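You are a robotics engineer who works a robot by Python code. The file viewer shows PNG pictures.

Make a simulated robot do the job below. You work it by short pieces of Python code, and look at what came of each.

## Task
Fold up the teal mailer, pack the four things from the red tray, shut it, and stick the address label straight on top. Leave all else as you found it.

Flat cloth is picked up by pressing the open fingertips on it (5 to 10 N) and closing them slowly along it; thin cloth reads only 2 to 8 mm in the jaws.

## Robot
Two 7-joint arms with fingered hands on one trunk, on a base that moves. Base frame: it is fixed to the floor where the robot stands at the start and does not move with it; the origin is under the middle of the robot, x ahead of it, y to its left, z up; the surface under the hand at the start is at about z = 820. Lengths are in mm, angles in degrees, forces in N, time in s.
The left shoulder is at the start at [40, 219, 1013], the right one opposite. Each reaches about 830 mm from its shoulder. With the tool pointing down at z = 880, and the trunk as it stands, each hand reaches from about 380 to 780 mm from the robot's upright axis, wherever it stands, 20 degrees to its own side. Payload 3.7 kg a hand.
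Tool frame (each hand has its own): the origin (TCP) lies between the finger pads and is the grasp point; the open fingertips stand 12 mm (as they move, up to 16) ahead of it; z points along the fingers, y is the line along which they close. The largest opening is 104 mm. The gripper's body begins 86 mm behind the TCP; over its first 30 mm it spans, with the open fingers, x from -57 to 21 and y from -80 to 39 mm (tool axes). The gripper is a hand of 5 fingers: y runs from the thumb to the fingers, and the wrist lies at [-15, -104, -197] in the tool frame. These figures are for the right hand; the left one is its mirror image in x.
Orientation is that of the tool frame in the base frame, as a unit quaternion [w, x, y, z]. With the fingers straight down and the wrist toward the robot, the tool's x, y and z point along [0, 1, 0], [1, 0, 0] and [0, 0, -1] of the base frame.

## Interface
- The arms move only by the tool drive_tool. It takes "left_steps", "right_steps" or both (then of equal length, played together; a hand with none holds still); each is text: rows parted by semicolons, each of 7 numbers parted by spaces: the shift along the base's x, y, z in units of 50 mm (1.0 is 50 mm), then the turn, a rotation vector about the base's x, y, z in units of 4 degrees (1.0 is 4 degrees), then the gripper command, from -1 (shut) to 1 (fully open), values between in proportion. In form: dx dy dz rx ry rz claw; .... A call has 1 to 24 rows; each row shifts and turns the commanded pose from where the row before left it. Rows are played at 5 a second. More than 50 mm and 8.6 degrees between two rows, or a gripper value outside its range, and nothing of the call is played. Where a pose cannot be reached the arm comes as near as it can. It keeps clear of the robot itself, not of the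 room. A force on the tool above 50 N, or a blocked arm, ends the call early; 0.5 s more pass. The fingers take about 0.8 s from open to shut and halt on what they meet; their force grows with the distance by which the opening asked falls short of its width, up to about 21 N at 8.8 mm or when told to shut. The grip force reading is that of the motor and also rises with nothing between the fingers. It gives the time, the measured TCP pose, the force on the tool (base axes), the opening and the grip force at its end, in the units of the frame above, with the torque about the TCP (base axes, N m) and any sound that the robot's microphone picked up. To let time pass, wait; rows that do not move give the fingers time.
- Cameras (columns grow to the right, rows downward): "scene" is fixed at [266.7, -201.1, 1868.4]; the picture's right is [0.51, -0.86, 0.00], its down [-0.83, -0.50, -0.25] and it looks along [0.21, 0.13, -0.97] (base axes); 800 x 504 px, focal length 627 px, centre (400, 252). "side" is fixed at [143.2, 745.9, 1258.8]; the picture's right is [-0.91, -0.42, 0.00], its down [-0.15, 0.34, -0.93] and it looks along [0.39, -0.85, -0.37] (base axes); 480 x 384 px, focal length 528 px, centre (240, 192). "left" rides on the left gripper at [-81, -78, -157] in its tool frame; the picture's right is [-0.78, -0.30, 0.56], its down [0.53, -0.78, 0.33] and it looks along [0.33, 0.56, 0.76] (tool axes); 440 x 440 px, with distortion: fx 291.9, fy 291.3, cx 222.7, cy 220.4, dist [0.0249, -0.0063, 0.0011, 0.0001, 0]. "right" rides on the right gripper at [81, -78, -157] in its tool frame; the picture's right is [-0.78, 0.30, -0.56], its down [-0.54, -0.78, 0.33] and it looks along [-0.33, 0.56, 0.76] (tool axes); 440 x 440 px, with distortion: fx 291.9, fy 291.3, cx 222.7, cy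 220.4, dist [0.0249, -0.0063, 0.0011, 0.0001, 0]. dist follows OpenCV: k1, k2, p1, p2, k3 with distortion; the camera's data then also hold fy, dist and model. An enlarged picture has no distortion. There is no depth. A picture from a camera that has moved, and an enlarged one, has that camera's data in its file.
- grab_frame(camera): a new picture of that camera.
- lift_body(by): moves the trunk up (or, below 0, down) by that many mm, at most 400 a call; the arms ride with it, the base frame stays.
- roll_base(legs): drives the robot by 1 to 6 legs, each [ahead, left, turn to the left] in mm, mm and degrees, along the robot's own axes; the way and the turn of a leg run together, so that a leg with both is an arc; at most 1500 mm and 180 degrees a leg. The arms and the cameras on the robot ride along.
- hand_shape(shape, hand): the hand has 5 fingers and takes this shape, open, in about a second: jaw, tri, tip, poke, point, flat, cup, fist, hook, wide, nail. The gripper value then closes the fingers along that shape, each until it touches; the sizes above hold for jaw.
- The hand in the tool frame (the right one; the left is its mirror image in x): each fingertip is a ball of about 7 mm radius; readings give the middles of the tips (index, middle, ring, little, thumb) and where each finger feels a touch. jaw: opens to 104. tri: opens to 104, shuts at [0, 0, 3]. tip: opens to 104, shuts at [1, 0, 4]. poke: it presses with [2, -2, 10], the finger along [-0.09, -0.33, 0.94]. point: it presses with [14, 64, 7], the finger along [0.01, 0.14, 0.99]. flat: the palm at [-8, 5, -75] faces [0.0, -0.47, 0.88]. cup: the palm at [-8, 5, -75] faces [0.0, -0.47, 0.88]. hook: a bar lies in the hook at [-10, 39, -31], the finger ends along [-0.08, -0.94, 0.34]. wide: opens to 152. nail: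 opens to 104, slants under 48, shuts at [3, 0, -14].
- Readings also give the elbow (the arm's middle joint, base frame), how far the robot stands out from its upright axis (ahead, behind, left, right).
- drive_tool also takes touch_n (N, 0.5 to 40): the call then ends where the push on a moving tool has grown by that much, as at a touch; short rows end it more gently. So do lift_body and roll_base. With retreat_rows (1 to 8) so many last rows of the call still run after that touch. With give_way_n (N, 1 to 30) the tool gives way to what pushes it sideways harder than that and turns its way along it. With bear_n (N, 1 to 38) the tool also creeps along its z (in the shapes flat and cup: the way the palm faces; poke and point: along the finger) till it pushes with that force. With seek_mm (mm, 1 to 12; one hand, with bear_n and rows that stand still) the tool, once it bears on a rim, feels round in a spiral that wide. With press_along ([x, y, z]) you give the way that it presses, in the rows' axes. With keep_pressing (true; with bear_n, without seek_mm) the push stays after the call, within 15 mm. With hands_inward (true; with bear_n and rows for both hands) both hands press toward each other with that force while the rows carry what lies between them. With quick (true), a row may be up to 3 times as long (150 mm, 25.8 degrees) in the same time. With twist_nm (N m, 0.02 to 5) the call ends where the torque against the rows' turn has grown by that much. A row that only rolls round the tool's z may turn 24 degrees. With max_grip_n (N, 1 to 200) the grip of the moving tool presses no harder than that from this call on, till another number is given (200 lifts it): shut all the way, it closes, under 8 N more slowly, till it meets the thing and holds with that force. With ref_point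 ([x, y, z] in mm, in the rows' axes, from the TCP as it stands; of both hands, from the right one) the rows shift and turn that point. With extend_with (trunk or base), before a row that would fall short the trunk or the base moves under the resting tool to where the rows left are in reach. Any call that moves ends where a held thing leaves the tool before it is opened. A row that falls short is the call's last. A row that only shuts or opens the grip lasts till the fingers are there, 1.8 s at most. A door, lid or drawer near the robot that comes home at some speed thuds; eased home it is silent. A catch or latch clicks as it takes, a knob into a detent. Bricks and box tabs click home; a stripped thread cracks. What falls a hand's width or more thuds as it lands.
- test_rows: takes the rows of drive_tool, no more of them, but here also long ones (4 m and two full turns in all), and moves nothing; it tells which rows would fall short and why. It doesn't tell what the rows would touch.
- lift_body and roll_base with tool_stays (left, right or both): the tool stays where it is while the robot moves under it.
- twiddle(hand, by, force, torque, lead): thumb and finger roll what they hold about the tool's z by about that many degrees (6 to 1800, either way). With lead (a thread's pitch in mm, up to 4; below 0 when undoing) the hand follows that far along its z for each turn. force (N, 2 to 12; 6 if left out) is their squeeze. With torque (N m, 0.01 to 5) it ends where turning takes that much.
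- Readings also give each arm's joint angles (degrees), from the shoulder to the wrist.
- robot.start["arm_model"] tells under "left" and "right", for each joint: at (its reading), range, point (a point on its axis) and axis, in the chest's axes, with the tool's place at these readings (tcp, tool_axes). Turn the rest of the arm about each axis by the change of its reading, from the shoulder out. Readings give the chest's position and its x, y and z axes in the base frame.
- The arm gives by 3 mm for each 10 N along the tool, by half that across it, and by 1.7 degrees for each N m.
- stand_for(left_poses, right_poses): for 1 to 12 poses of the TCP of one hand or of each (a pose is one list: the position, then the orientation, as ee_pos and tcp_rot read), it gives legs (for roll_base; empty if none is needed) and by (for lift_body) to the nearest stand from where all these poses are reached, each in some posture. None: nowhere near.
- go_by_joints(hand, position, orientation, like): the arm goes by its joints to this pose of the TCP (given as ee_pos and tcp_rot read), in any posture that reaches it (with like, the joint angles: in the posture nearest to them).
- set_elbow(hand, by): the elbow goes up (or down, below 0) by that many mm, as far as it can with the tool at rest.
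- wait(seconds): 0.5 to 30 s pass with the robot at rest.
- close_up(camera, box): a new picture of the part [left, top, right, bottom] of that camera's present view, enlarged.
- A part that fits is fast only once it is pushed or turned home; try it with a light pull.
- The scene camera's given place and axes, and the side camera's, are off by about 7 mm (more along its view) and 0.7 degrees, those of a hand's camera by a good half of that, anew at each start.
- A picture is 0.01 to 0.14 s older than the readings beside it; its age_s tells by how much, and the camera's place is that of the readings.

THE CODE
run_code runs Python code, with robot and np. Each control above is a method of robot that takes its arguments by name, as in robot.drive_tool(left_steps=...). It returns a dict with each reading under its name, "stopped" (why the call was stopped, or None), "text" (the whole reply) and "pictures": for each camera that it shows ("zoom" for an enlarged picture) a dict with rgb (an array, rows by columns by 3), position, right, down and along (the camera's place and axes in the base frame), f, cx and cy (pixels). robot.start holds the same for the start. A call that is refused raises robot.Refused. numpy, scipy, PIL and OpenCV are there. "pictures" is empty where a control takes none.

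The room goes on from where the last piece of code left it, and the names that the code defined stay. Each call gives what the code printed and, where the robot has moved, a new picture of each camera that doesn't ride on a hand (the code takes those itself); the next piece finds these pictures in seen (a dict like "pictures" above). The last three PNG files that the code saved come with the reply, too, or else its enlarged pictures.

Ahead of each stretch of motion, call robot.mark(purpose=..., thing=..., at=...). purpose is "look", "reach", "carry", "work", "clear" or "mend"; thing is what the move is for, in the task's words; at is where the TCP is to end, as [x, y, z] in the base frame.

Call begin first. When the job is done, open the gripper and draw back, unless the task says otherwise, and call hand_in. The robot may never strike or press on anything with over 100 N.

Request:
begin()

```text
The code runs in /workdir/runs/start0.
time: 0.0
left_ee_pos: [416.3, 263.2, 1114.4]
left_tcp_rot: [-0.001, 0.708, 0.707, 0.0]
left_contact_force: [-0.4, -0.5, -0.2]
left_torque: [0.01, 0.0, -0.01]
left_gripper_width: 103.8
left_grasp_force: 0.0
left_shape: jaw
left_fingertips: [[-6.5, 58.0, 2.1], [11.3, 58.9, 4.3], [28.4, 60.4, 0.1], [42.8, 57.1, -19.1], [-0.3, -59.0, 2.4]]
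left_joint angles: [-5.4, 133.8, 38.8, 104.0, 118.2, -71.9, 38.7]
left_elbow: [78.3, 438.0, 1239.8]
right_ee_pos: [452.4, -118.1, 1018.6]
right_tcp_rot: [0.0, 0.707, 0.707, -0.001]
right_contact_force: [1.3, 0.3, 0.4]
right_torque: [0.04, 0.0, 0.0]
right_gripper_width: 103.8
right_grasp_force: 0.0
right_shape: jaw
right_fingertips: [[6.1, 57.4, 2.9], [-11.5, 58.9, 3.8], [-28.1, 59.5, 0.1], [-43.3, 57.0, -18.8], [0.7, -59.1, 2.4]]
right_joint angles: [110.7, 38.0, -74.2, 111.1, 80.0, -99.7, 70.6]
right_elbow: [283.5, -398.7, 1112.6]
trunk travel left (down, up): [-250.0, 221.0]
robot x, y, heading: [0.9, 2.3, 0.2]
stands out: [529.0, 419.0, 520.0, 468.0]
chest position: [0.8, -0.0, 1012.5]
chest axes: [[1.0, 0.0, -0.0008], [0.0, 1.0, -0.0005], [0.0008, 0.0005, 1.0]]
at 0 s; pictures: scene, side
```

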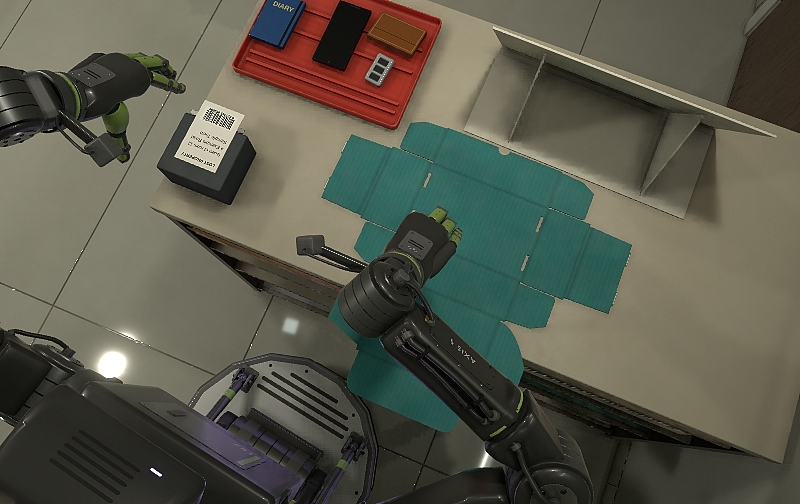

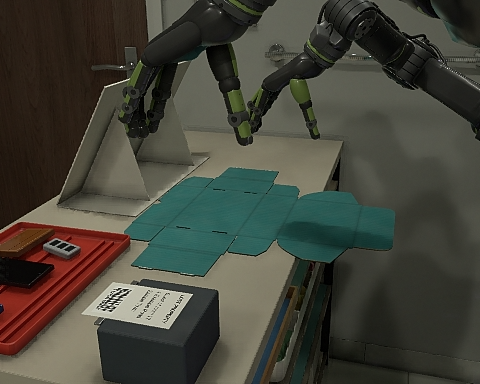

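```python
print(robot.start.keys())
for k,v in robot.start.items():
    if k not in('pictures','text'): print(k,v)
for c,p in robot.start['pictures'].items():
    print(c,{k:v for k,v in p.items() if k!='rgb'})
robot.close_up(camera='scene',box=[300,100,660,440])
robot.close_up(camera='side',box=[110,140,410,300])
robot.close_up(camera='scene',box=[440,0,800,240])
```

```text
dict_keys(['stopped', 'text', 'time', 'left_ee_pos', 'left_tcp_rot', 'left_contact_force', 'left_torque', 'left_gripper_width', 'left_grasp_force', 'left_shape', 'left_fingertips', 'left_joint angles', 'left_elbow', 'right_ee_pos', 'right_tcp_rot', 'right_contact_force', 'right_torque', 'right_gripper_width', 'right_grasp_force', 'right_shape', 'right_fingertips', 'right_joint angles', 'right_elbow', 'trunk travel left (down, up)', 'robot x, y, heading', 'stands out', 'chest position', 'chest axes', 'pictures', 'arm_model'])
stopped None
time 0.0
left_ee_pos [416.3, 263.2, 1114.4]
left_tcp_rot [-0.001, 0.708, 0.707, 0.0]
left_contact_force [-0.4, -0.5, -0.2]
left_torque [0.01, 0.0, -0.01]
left_gripper_width 103.8
left_grasp_force 0.0
left_shape jaw
left_fingertips [[-6.5, 58.0, 2.1], [11.3, 58.9, 4.3], [28.4, 60.4, 0.1], [42.8, 57.1, -19.1], [-0.3, -59.0, 2.4]]
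left_joint angles [-5.4, 133.8, 38.8, 104.0, 118.2, -71.9, 38.7]
left_elbow [78.3, 438.0, 1239.8]
right_ee_pos [452.4, -118.1, 1018.6]
right_tcp_rot [0.0, 0.707, 0.707, -0.001]
right_contact_force [1.3, 0.3, 0.4]
right_torque [0.04, 0.0, 0.0]
right_gripper_width 103.8
right_grasp_force 0.0
right_shape jaw
right_fingertips [[6.1, 57.4, 2.9], [-11.5, 58.9, 3.8], [-28.1, 59.5, 0.1], [-43.3, 57.0, -18.8], [0.7, -59.1, 2.4]]
right_joint angles [110.7, 38.0, -74.2, 111.1, 80.0, -99.7, 70.6]
right_elbow [283.5, -398.7, 1112.6]
trunk travel left (down, up) [-250.0, 221.0]
robot x, y, heading [0.9, 2.3, 0.2]
stands out [529.0, 419.0, 520.0, 468.0]
chest position [0.8, -0.0, 1012.5]
chest axes [[1.0, 0.0, -0.0008], [0.0, 1.0, -0.0005], [0.0008, 0.0005, 1.0]]
arm_model {'left': {'at': [-5.43, 133.77, 38.77, 104.0, 118.15, -71.93, 38.75], 'range': [[-66.0, 170.0], [-23.0, 147.0], [-147.0, 147.0], [2.0, 144.0], [-164.0, 164.0], [-115.0, 115.0], [-172.0, 172.0]], 'point': [[39.2, 150.1, 0.7], [39.2, 218.6, 0.7], [45.4, 287.3, 66.3], [76.2, 438.9, 226.9], [154.4, 395.0, 260.7], [309.4, 276.5, 300.3], [342.6, 276.6, 256.4]], 'axis': [[0.0, -1.0, -0.0005], [0.9956, 0.0, -0.0939], [-0.065, -0.7217, -0.6891], [0.5706, 0.5397, -0.619], [-0.7786, 0.5952, -0.1988], [-0.4995, -0.7796, -0.3779], [-0.6026, -0.0007, 0.798]], 'slides': [False, False, False, False, False, False, False], 'tcp': [414.1, 261.7, 103.1], 'tool_axes': [[-0.0001, 1.0, 0.0009], [1.0, 0.0001, 0.001], [0.001, 0.0009, -1.0]]}, 'right': {'at': [110.75, 37.97, -74.24, 111.1, 79.97, -99.71, 70.58], 'range': [[-66.0, 170.0], [-23.0, 147.0], [-147.0, 147.0], [2.0, 144.0], [-164.0, 164.0], [-115.0, 115.0], [-172.0, 172.0]], 'point': [[39.2, -151.1, 0.5], [39.2, -219.7, 0.5], [109.4, -278.2, 27.1], [282.1, -399.7, 98.5], [314.3, -318.6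, 138.2], [346.4, -133.7, 204.5], [379.5, -133.7, 160.6]], 'axis': [[0.0, -1.0, -0.0005], [0.355, 0.0005, -0.9349], [0.737, -0.6154, 0.2795], [-0.4979, -0.2146, 0.8403], [0.1612, 0.9291, 0.3327], [0.7524, -0.3338, 0.5678], [0.6023, -0.0001, -0.7983]], 'slides': [False, False, False, False, False, False, False], 'tcp': [451.0, -118.6, 7.3], 'tool_axes': [[0.0012, 1.0, 0.0008], [1.0, -0.0012, 0.0006], [0.0006, 0.0008, -1.0]]}}
scene {'position': array([ 266.7, -201.1, 1868.4]), 'right': array([ 0.513 , -0.8584,  0.    ]), 'down': array([-0.8316, -0.497 , -0.2477]), 'along': array([ 0.2126,  0.1271, -0.9688]), 'f': 626.8, 'cx': 400.0, 'cy': 252.0, 'age_s': 0.032}
right {'position': array([ 374.3,  -37.6, 1176. ]), 'right': array([ 0.2952, -0.7765,  0.5566]), 'down': array([-0.7787, -0.5331, -0.3307]), 'along': array([ 0.5536, -0.3358, -0.7621]), 'f': 291.9, 'cx': 222.7, 'cy': 220.4, 'fy': 291.3, 'dist': array([ 0.0249, -0.0063,  0.0011,  0.0001,  0.    ]), 'model': 'radial', 'age_s': 0.055}
left {'position': array([ 338.7,  181.4, 1271.2]), 'right': array([-0.2963, -0.7758, -0.5571]), 'down': array([-0.7762,  0.5355, -0.3328]), 'along': array([ 0.5565,  0.3338, -0.7608]), 'f': 291.9, 'cx': 222.7, 'cy': 220.4, 'fy': 291.3, 'dist': array([ 0.0249, -0.0063,  0.0011,  0.0001,  0.    ]), 'model': 'radial', 'age_s': 0.051}
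side {'position': array([ 143.2,  745.9, 1258.8]), 'right': array([-0.9093, -0.4162,  0.    ]), 'down': array([-0.1534,  0.3351, -0.9296]), 'along': array([ 0.3869, -0.8453, -0.3685]), 'f': 527.5, 'cx': 240.0, 'cy': 192.0, 'age_s': 0.03}
at 0 s; pictures: 002_zoom.png, 003_zoom.png, 004_zoom.png
```

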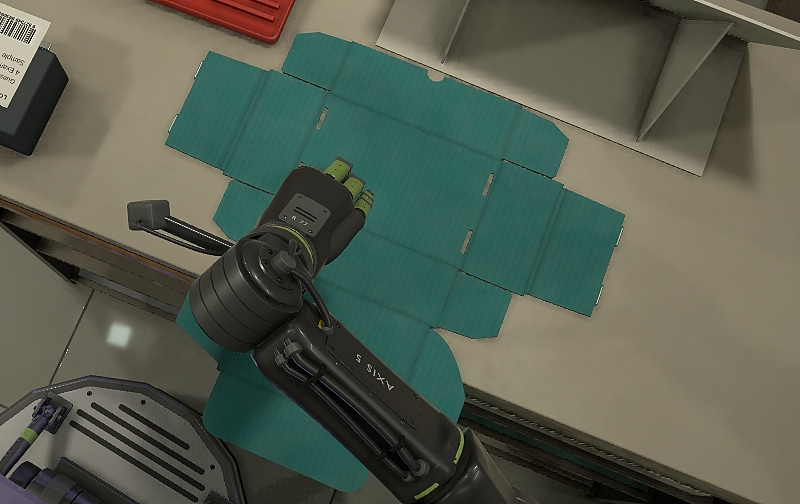

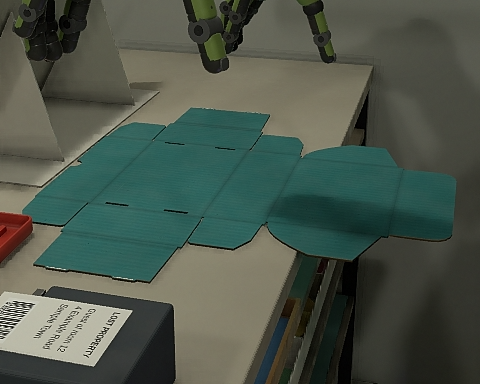

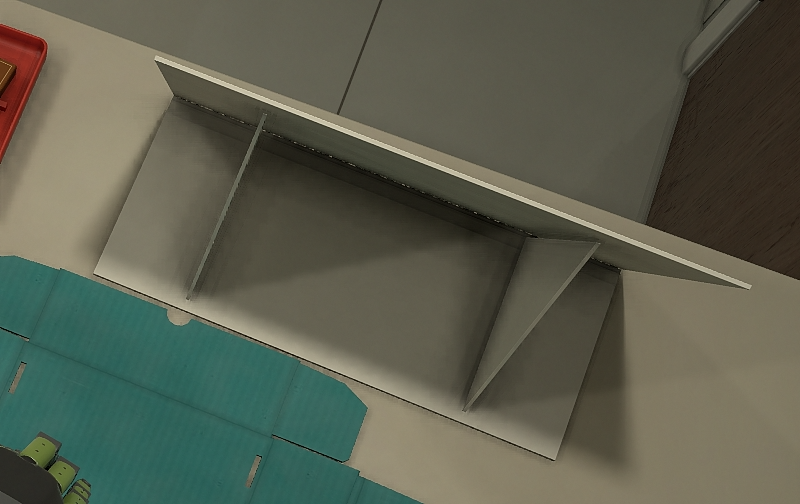

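```python
import cv2, numpy as np
from PIL import Image
from scipy.spatial.transform import Rotation as Rot
np.set_printoptions(precision=1,suppress=True,linewidth=160)
def proj(p,X):
    X=np.atleast_2d(np.array(X,float))-p['position']
    x=X@p['right'];y=X@p['down'];z=X@p['along']
    x=x/z;y=y/z
    if p.get('dist') is not None:
        k1,k2,p1,p2,k3=p['dist'];r2=x*x+y*y;f=1+k1*r2+k2*r2*r2+k3*r2**3
        x,y=x*f+2*p1*x*y+p2*(r2+2*x*x), y*f+p1*(r2+2*y*y)+2*p2*x*y
    return np.c_[p['cx']+p['f']*x,p['cy']+p.get('fy',p['f'])*y]
def ray(p,u,v):
    if p.get('dist') is not None:
        K=np.array([[p['f'],0,p['cx']],[0,p.get('fy',p['f']),p['cy']],[0,0,1]])
        x,y=cv2.undistortPoints(np.array([[[u,v]]],float),K,np.array(p['dist'],float))[0,0]
    else: x,y=(u-p['cx'])/p['f'],(v-p['cy'])/p['f']
    d=p['along']+x*p['right']+y*p['down'];return d/np.linalg.norm(d)
def onz(p,u,v,z):
    d=ray(p,u,v);return p['position']+d*(z-p['position'][2])/d[2]
def tri(*obs):
    A=np.zeros((3,3));b=np.zeros(3)
    for p,u,v in obs:
        d=ray(p,u,v);M=np.eye(3)-np.outer(d,d);A+=M;b+=M@p['position']
    X=np.linalg.solve(A,b)
    return X,[round(float(np.linalg.norm(np.cross(X-p['position'],ray(p,u,v)))),1) for p,u,v in obs]
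def ortho(p,z,x0,x1,y0,y1,s=2,grid=50):
    # picture: up=+x, left=+y
    xs=np.arange(x1,x0,-1/s);ys=np.arange(y1,y0,-1/s)
    XX,YY=np.meshgrid(xs,ys,indexing='ij')
    uv=proj(p,np.c_[XX.ravel(),YY.ravel(),np.full(XX.size,z)]).astype(np.float32)
    im=cv2.remap(np.ascontiguousarray(p['rgb']),uv[:,0].reshape(XX.shape)-.5*0,uv[:,1].reshape(XX.shape)-.5*0,cv2.INTER_CUBIC)
    if grid:
        for x in range(int(np.ceil(x0/grid)*grid),int(x1)+1,grid):
            r=int((x1-x)*s);cv2.line(im,(0,r),(12,r),(255,255,0),1);cv2.putText(im,str(x),(14,r+4),0,.4,(255,255,0),1)
            for y in range(int(np.ceil(y0/grid)*grid),int(y1)+1,grid):
                c=int((y1-y)*s);cv2.drawMarker(im,(c,r),(255,255,0),cv2.MARKER_CROSS,5,1)
        for y in range(int(np.ceil(y0/grid)*grid),int(y1)+1,grid):
            c=int((y1-y)*s);cv2.putText(im,str(y),(c-12,12),0,.4,(255,255,0),1)
    return im
def save(n,im): Image.fromarray(np.ascontiguousarray(im).astype(np.uint8)).save(n+'.png')
def zoom(c,box):
    r=robot.close_up(camera=c,box=box);return r['pictures']['zoom']
def frame(c):
    return robot.grab_frame(camera=c)['pictures'][c]
S0=robot.start['pictures']
zs=zoom('scene',[300,100,660,440])
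print({k:v for k,v in zs.items() if k!='rgb'},zs['rgb'].shape)
save('o1',ortho(zs,822,150,720,-480,120,2))
save('l',cv2.resize(S0['left']['rgb'],None,fx=2,fy=2,interpolation=cv2.INTER_CUBIC))
save('r',cv2.resize(S0['right']['rgb'],None,fx=2,fy=2,interpolation=cv2.INTER_CUBIC))
```

```text
{'position': array([ 266.7, -201.1, 1868.4]), 'right': array([ 0.5, -0.9,  0. ]), 'down': array([-0.8, -0.5, -0.2]), 'along': array([ 0.2,  0.1, -1. ]), 'f': 929.1, 'cx': 281.4, 'cy': 225.3, 'age_s': 0.032} (504, 800, 3)
at 0 s; pictures: o1.png, l.png, r.png
```

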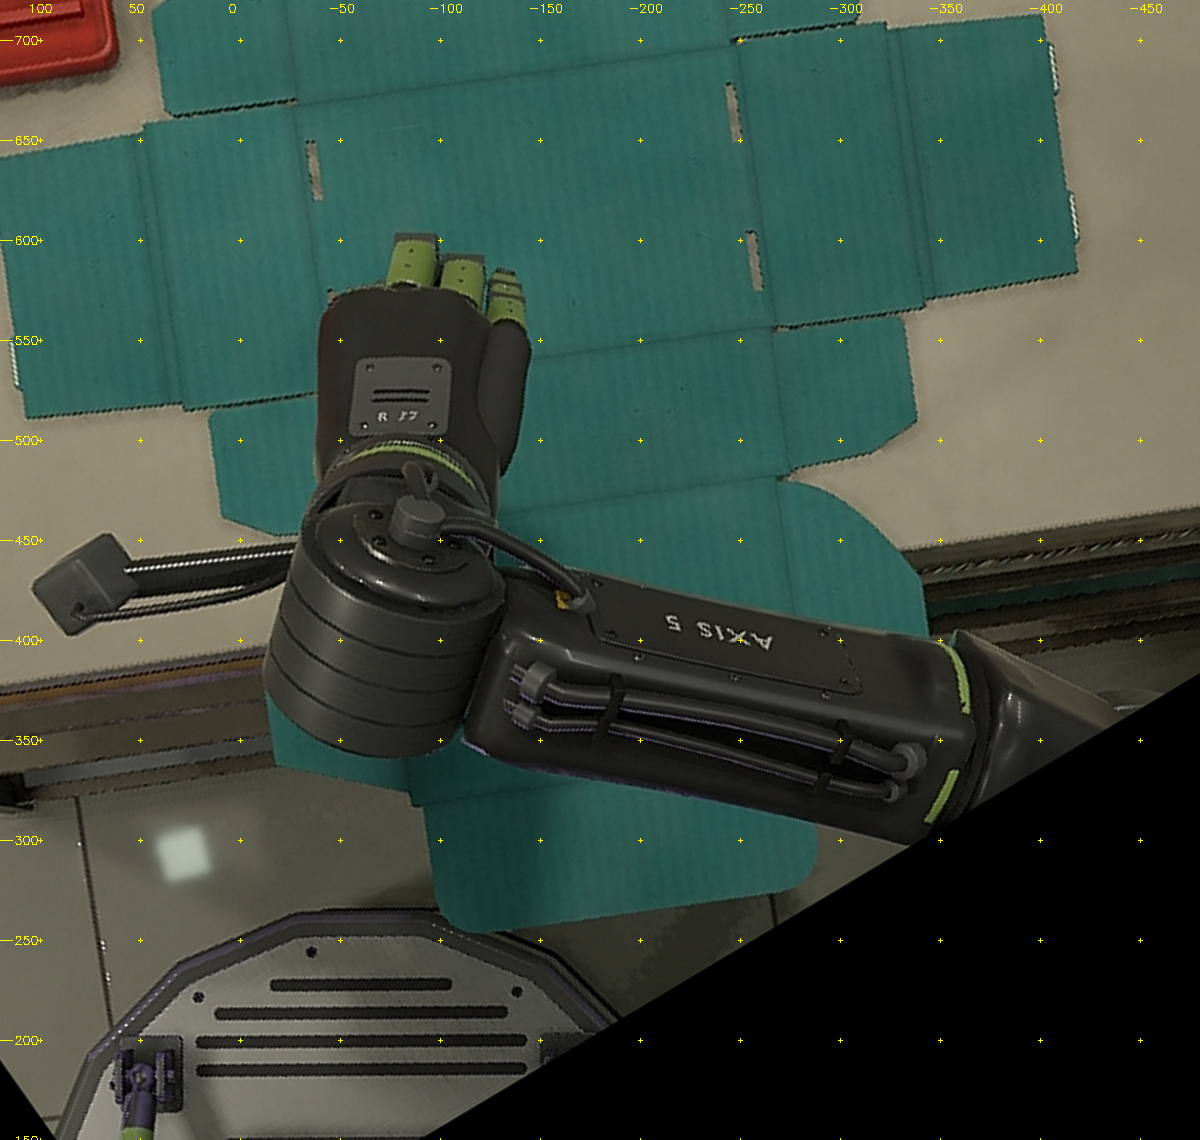

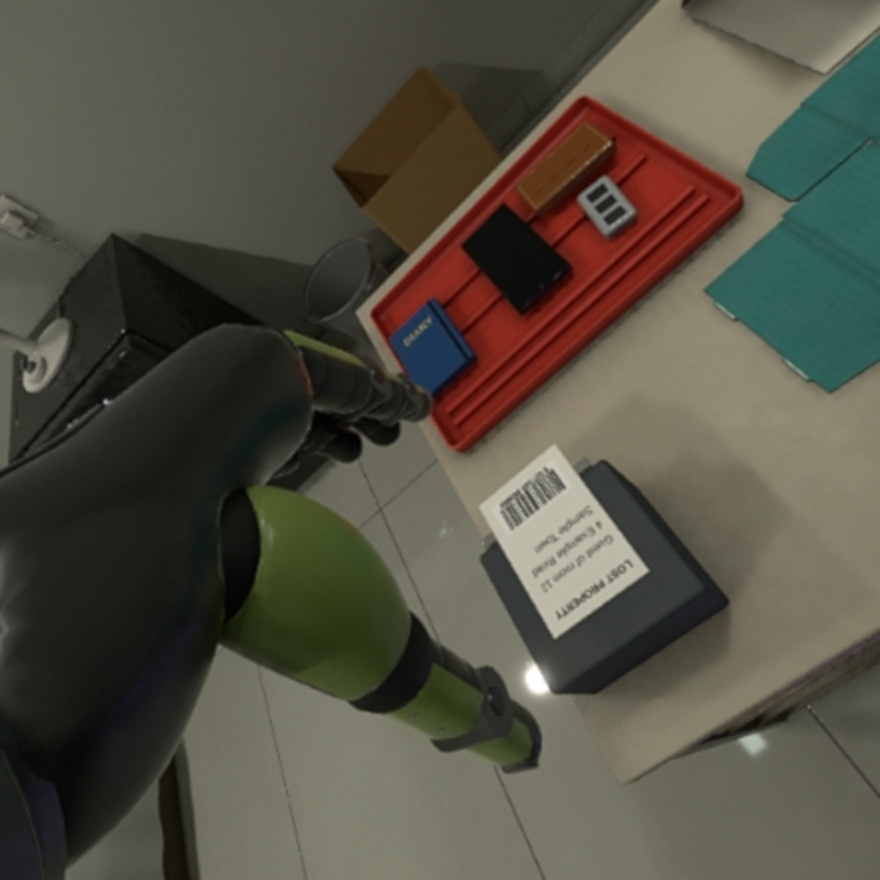

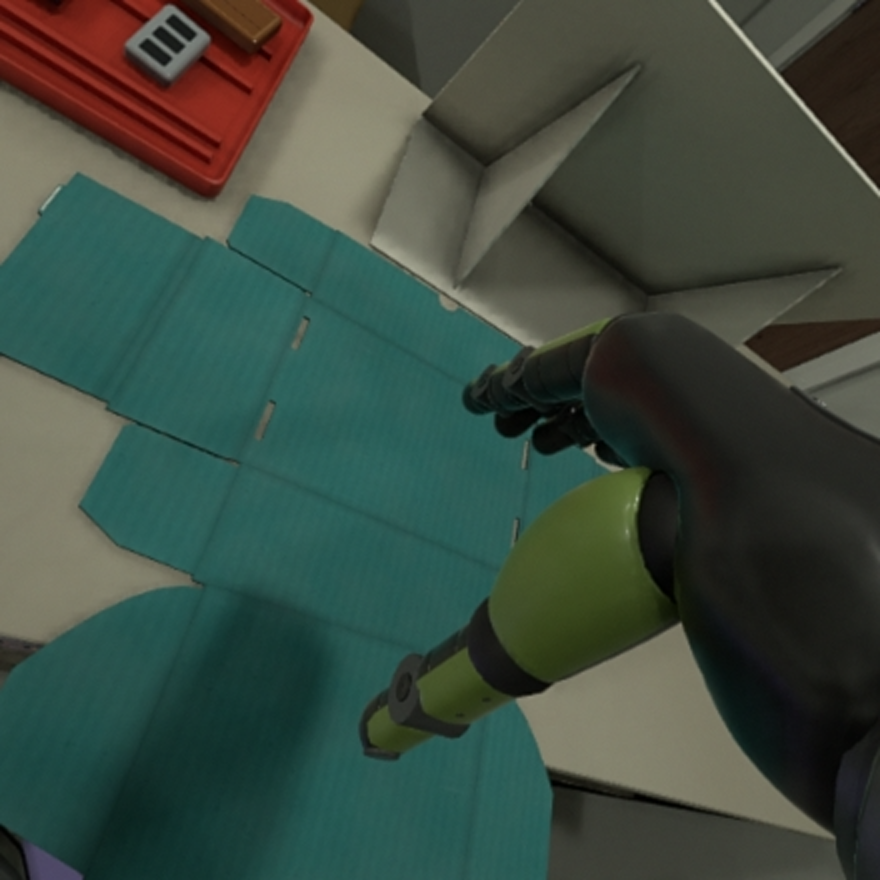

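```python
zs=zoom('scene',[300,90,660,320])
save('o1',ortho(zs,822,430,850,-480,150,2))
zr=zoom('right',[0,60,330,390])
save('o2',ortho(zr,822,330,850,-380,150,2))
zd=zoom('side',[110,140,410,300])
save('o3',ortho(zd,822,230,850,-480,150,1.6))
```

```text
at 0 s; pictures: o1.png, o2.png, o3.png
```

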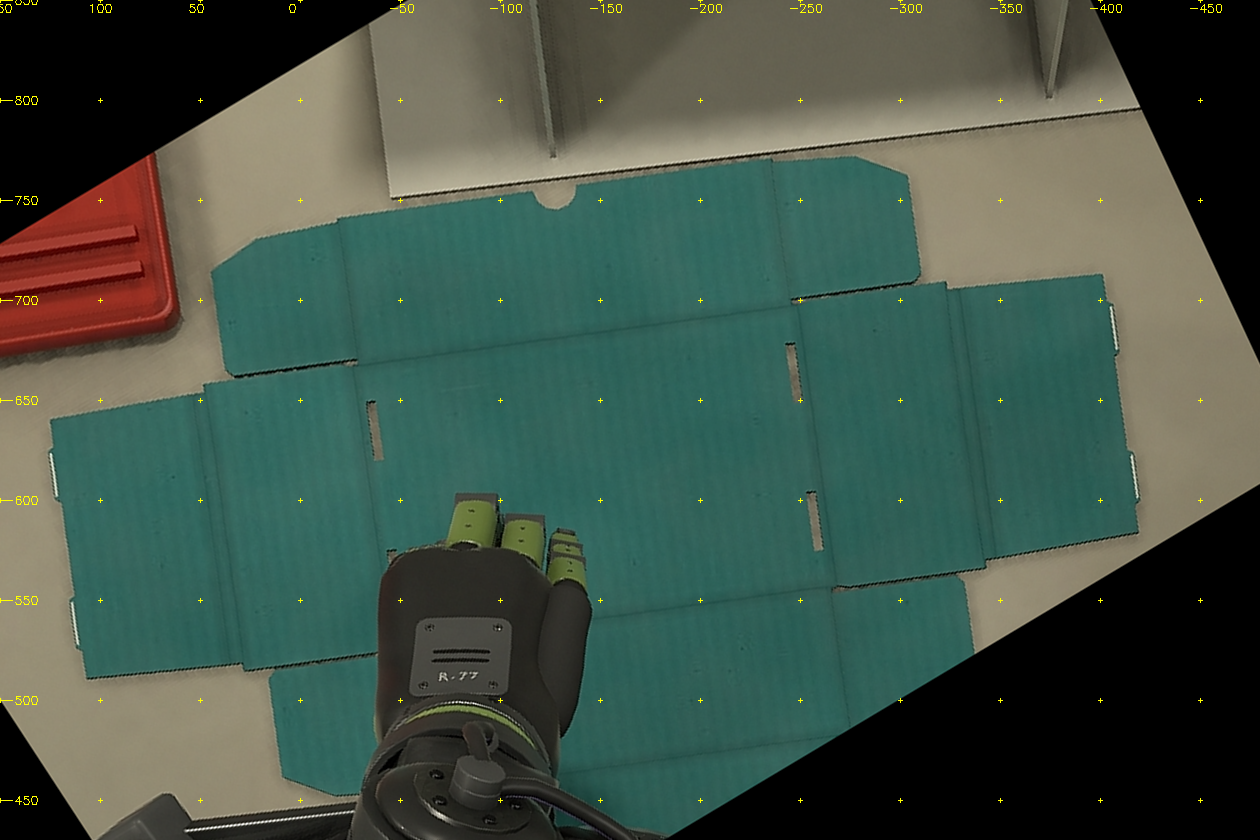

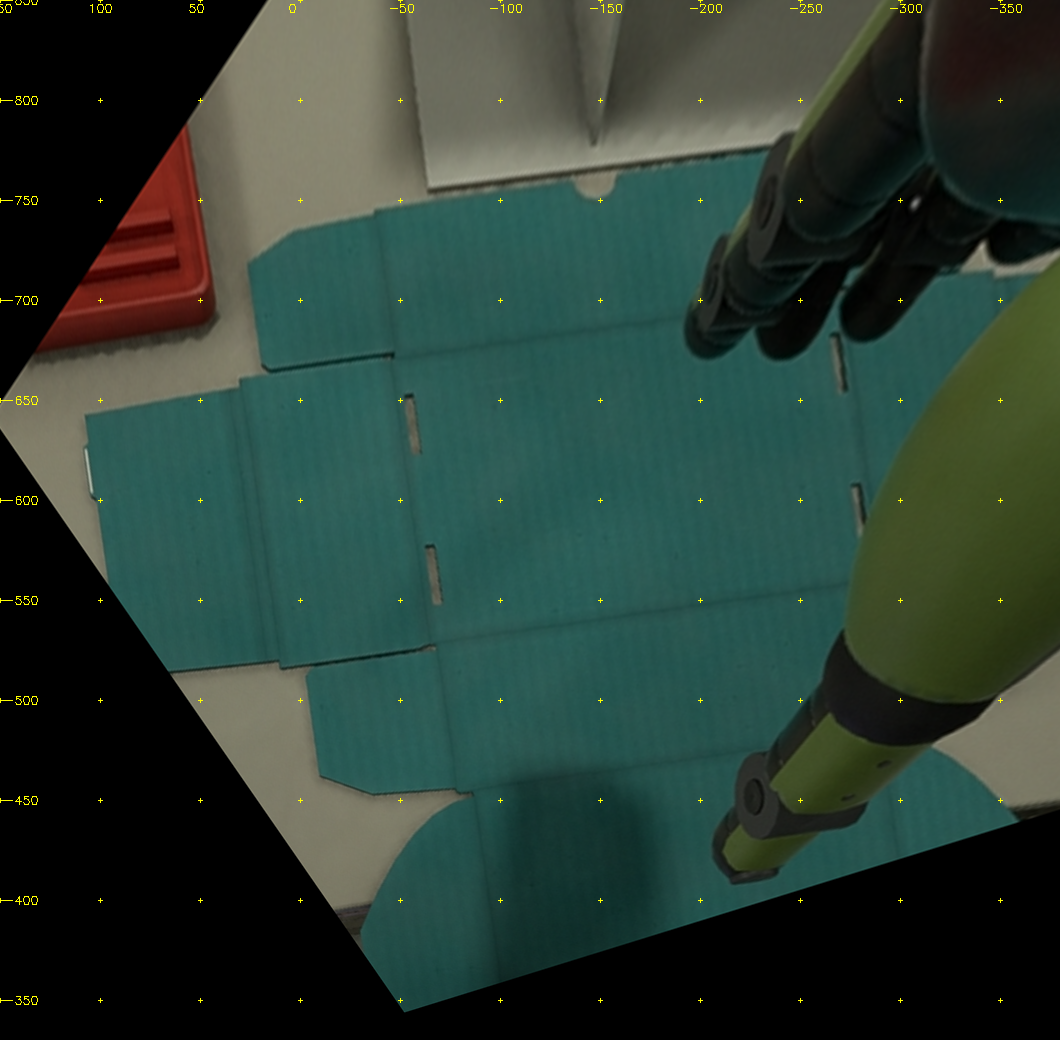

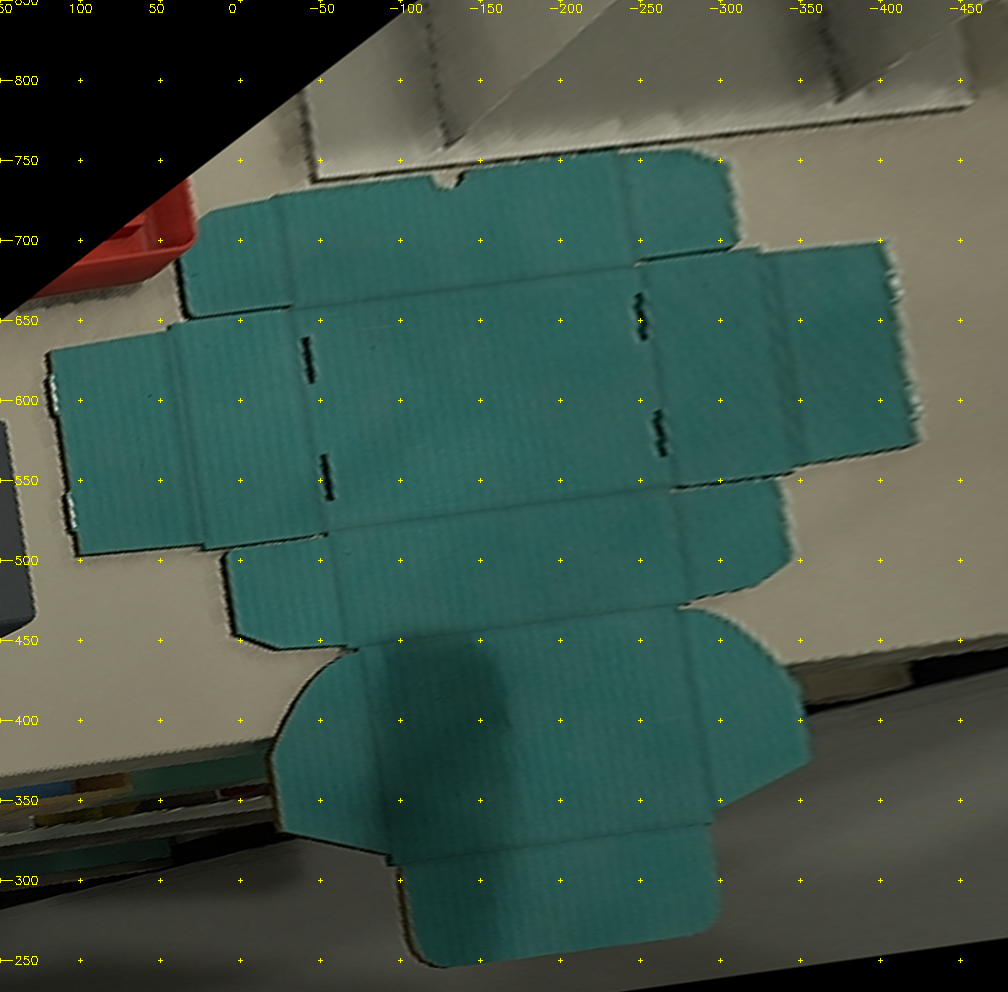

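```python
a=zoom('side',[120,215,220,295]);b=zoom('side',[200,200,300,280]);c=zoom('side',[190,150,290,230]);d=zoom('side',[110,170,210,250])
def up(p,k=1.6): return cv2.resize(p['rgb'],None,fx=k,fy=k,interpolation=cv2.INTER_CUBIC)
save('a',np.vstack([np.hstack([up(a),up(b)]),np.hstack([up(d),up(c)])]))
e=zoom('side',[270,180,400,284]);f=zoom('side',[70,260,230,384]);g=zoom('side',[0,215,140,327]);h=zoom('side',[50,60,220,220])
save('b',np.vstack([np.hstack([up(e),up(f)]),np.hstack([up(g),up(h)])]))
```

```text
at 0 s; pictures: a.png, b.png
```

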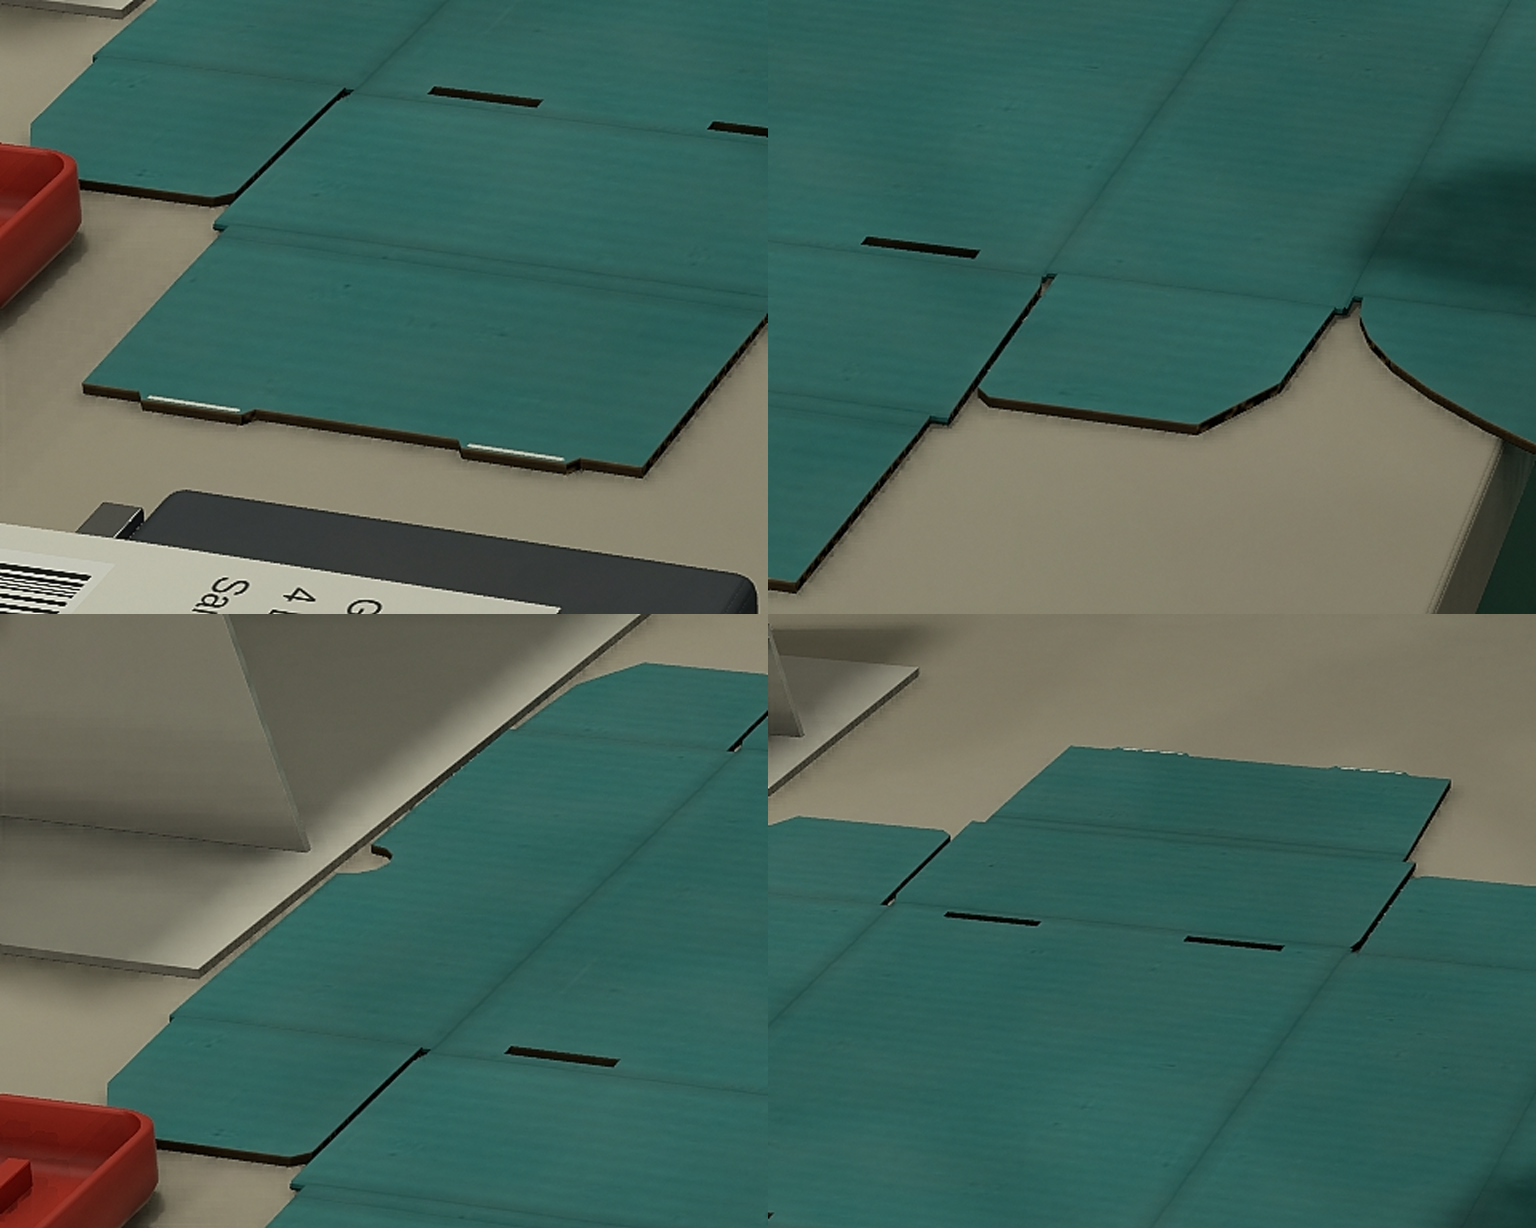

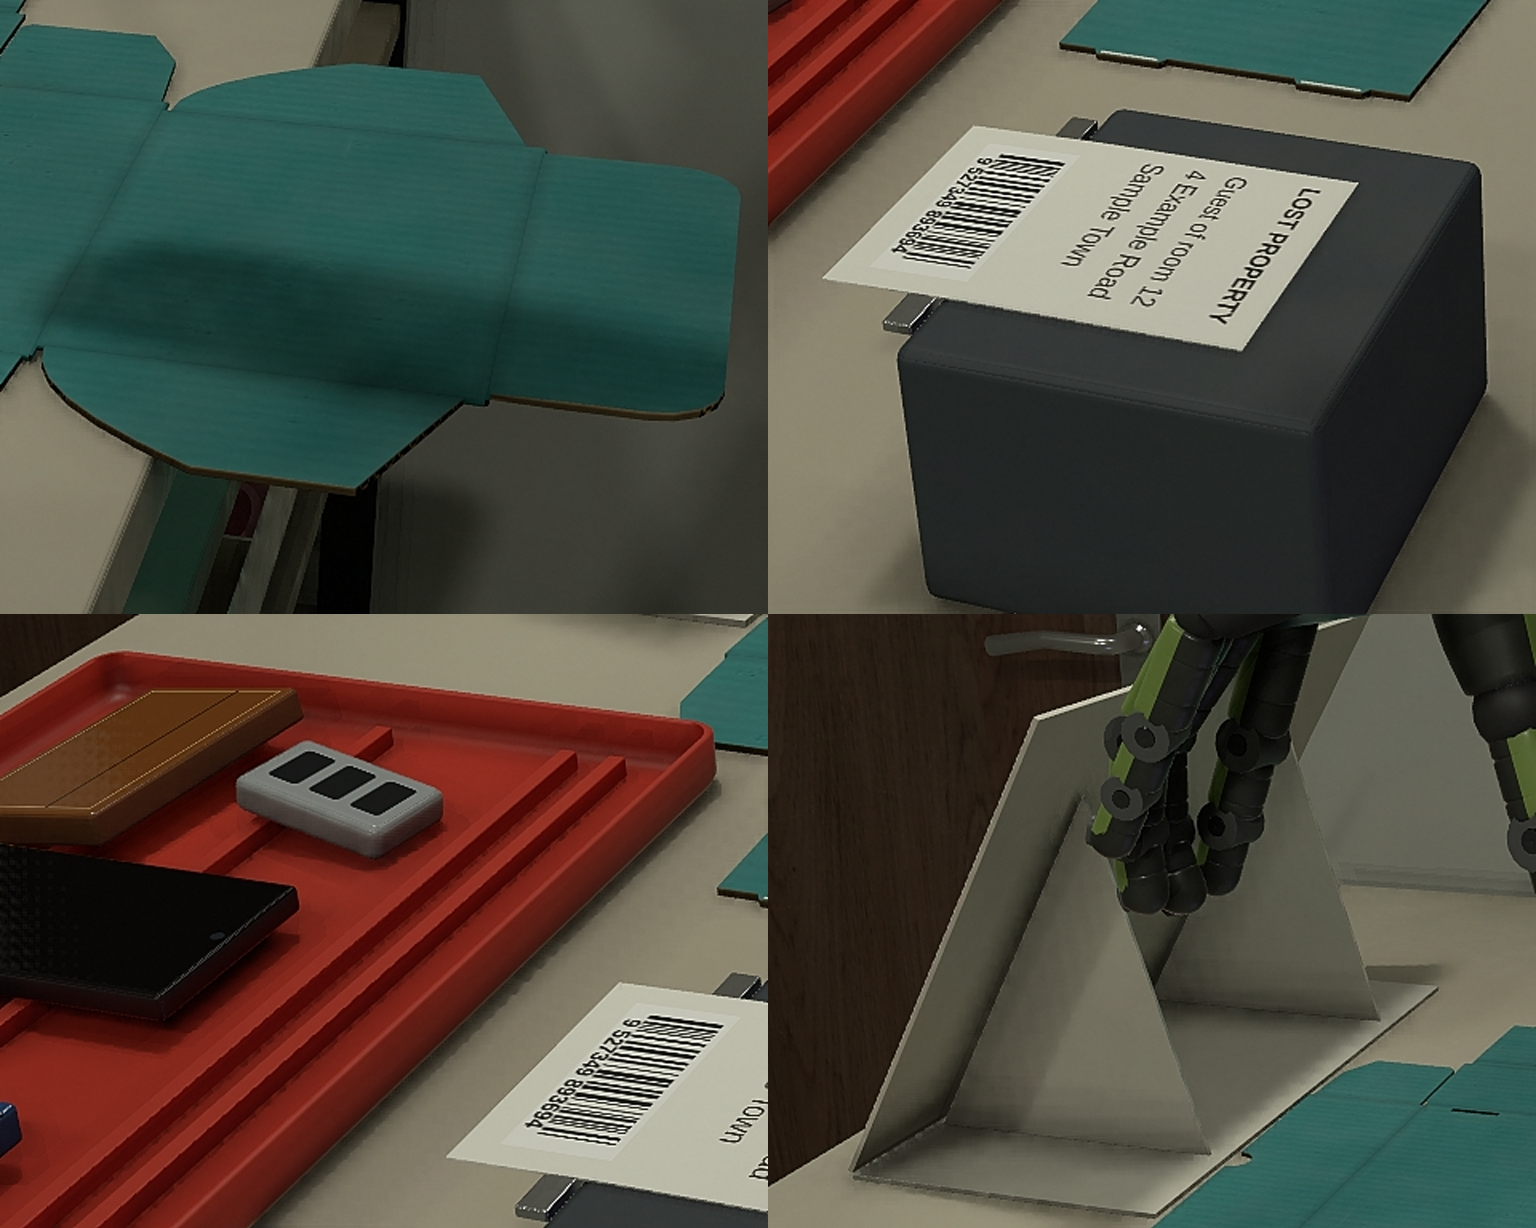

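```python
a=zoom('side',[105,40,185,150]);b=zoom('side',[205,70,285,155]);c=zoom('side',[240,50,330,150]);d=zoom('side',[100,0,340,160])
save('a',np.vstack([np.hstack([up(a),up(b)]),np.hstack([up(d),up(c)])]))
zr1=zoom('right',[220,150,320,250]);zr2=zoom('right',[160,305,250,395]);zl1=zoom('left',[140,150,240,250]);zl2=zoom('left',[200,310,290,400])
save('b',np.vstack([np.hstack([up(zr1,1.4),up(zr2,1.4)]),np.hstack([up(zl1,1.4),up(zl2,1.4)])]))
e=zoom('scene',[60,30,200,180]);f=zoom('scene',[390,190,480,280])
save('c',np.vstack([up(e,1.3),up(f,1.3)]))
```

```text
at 0 s; pictures: a.png, b.png, c.png
```

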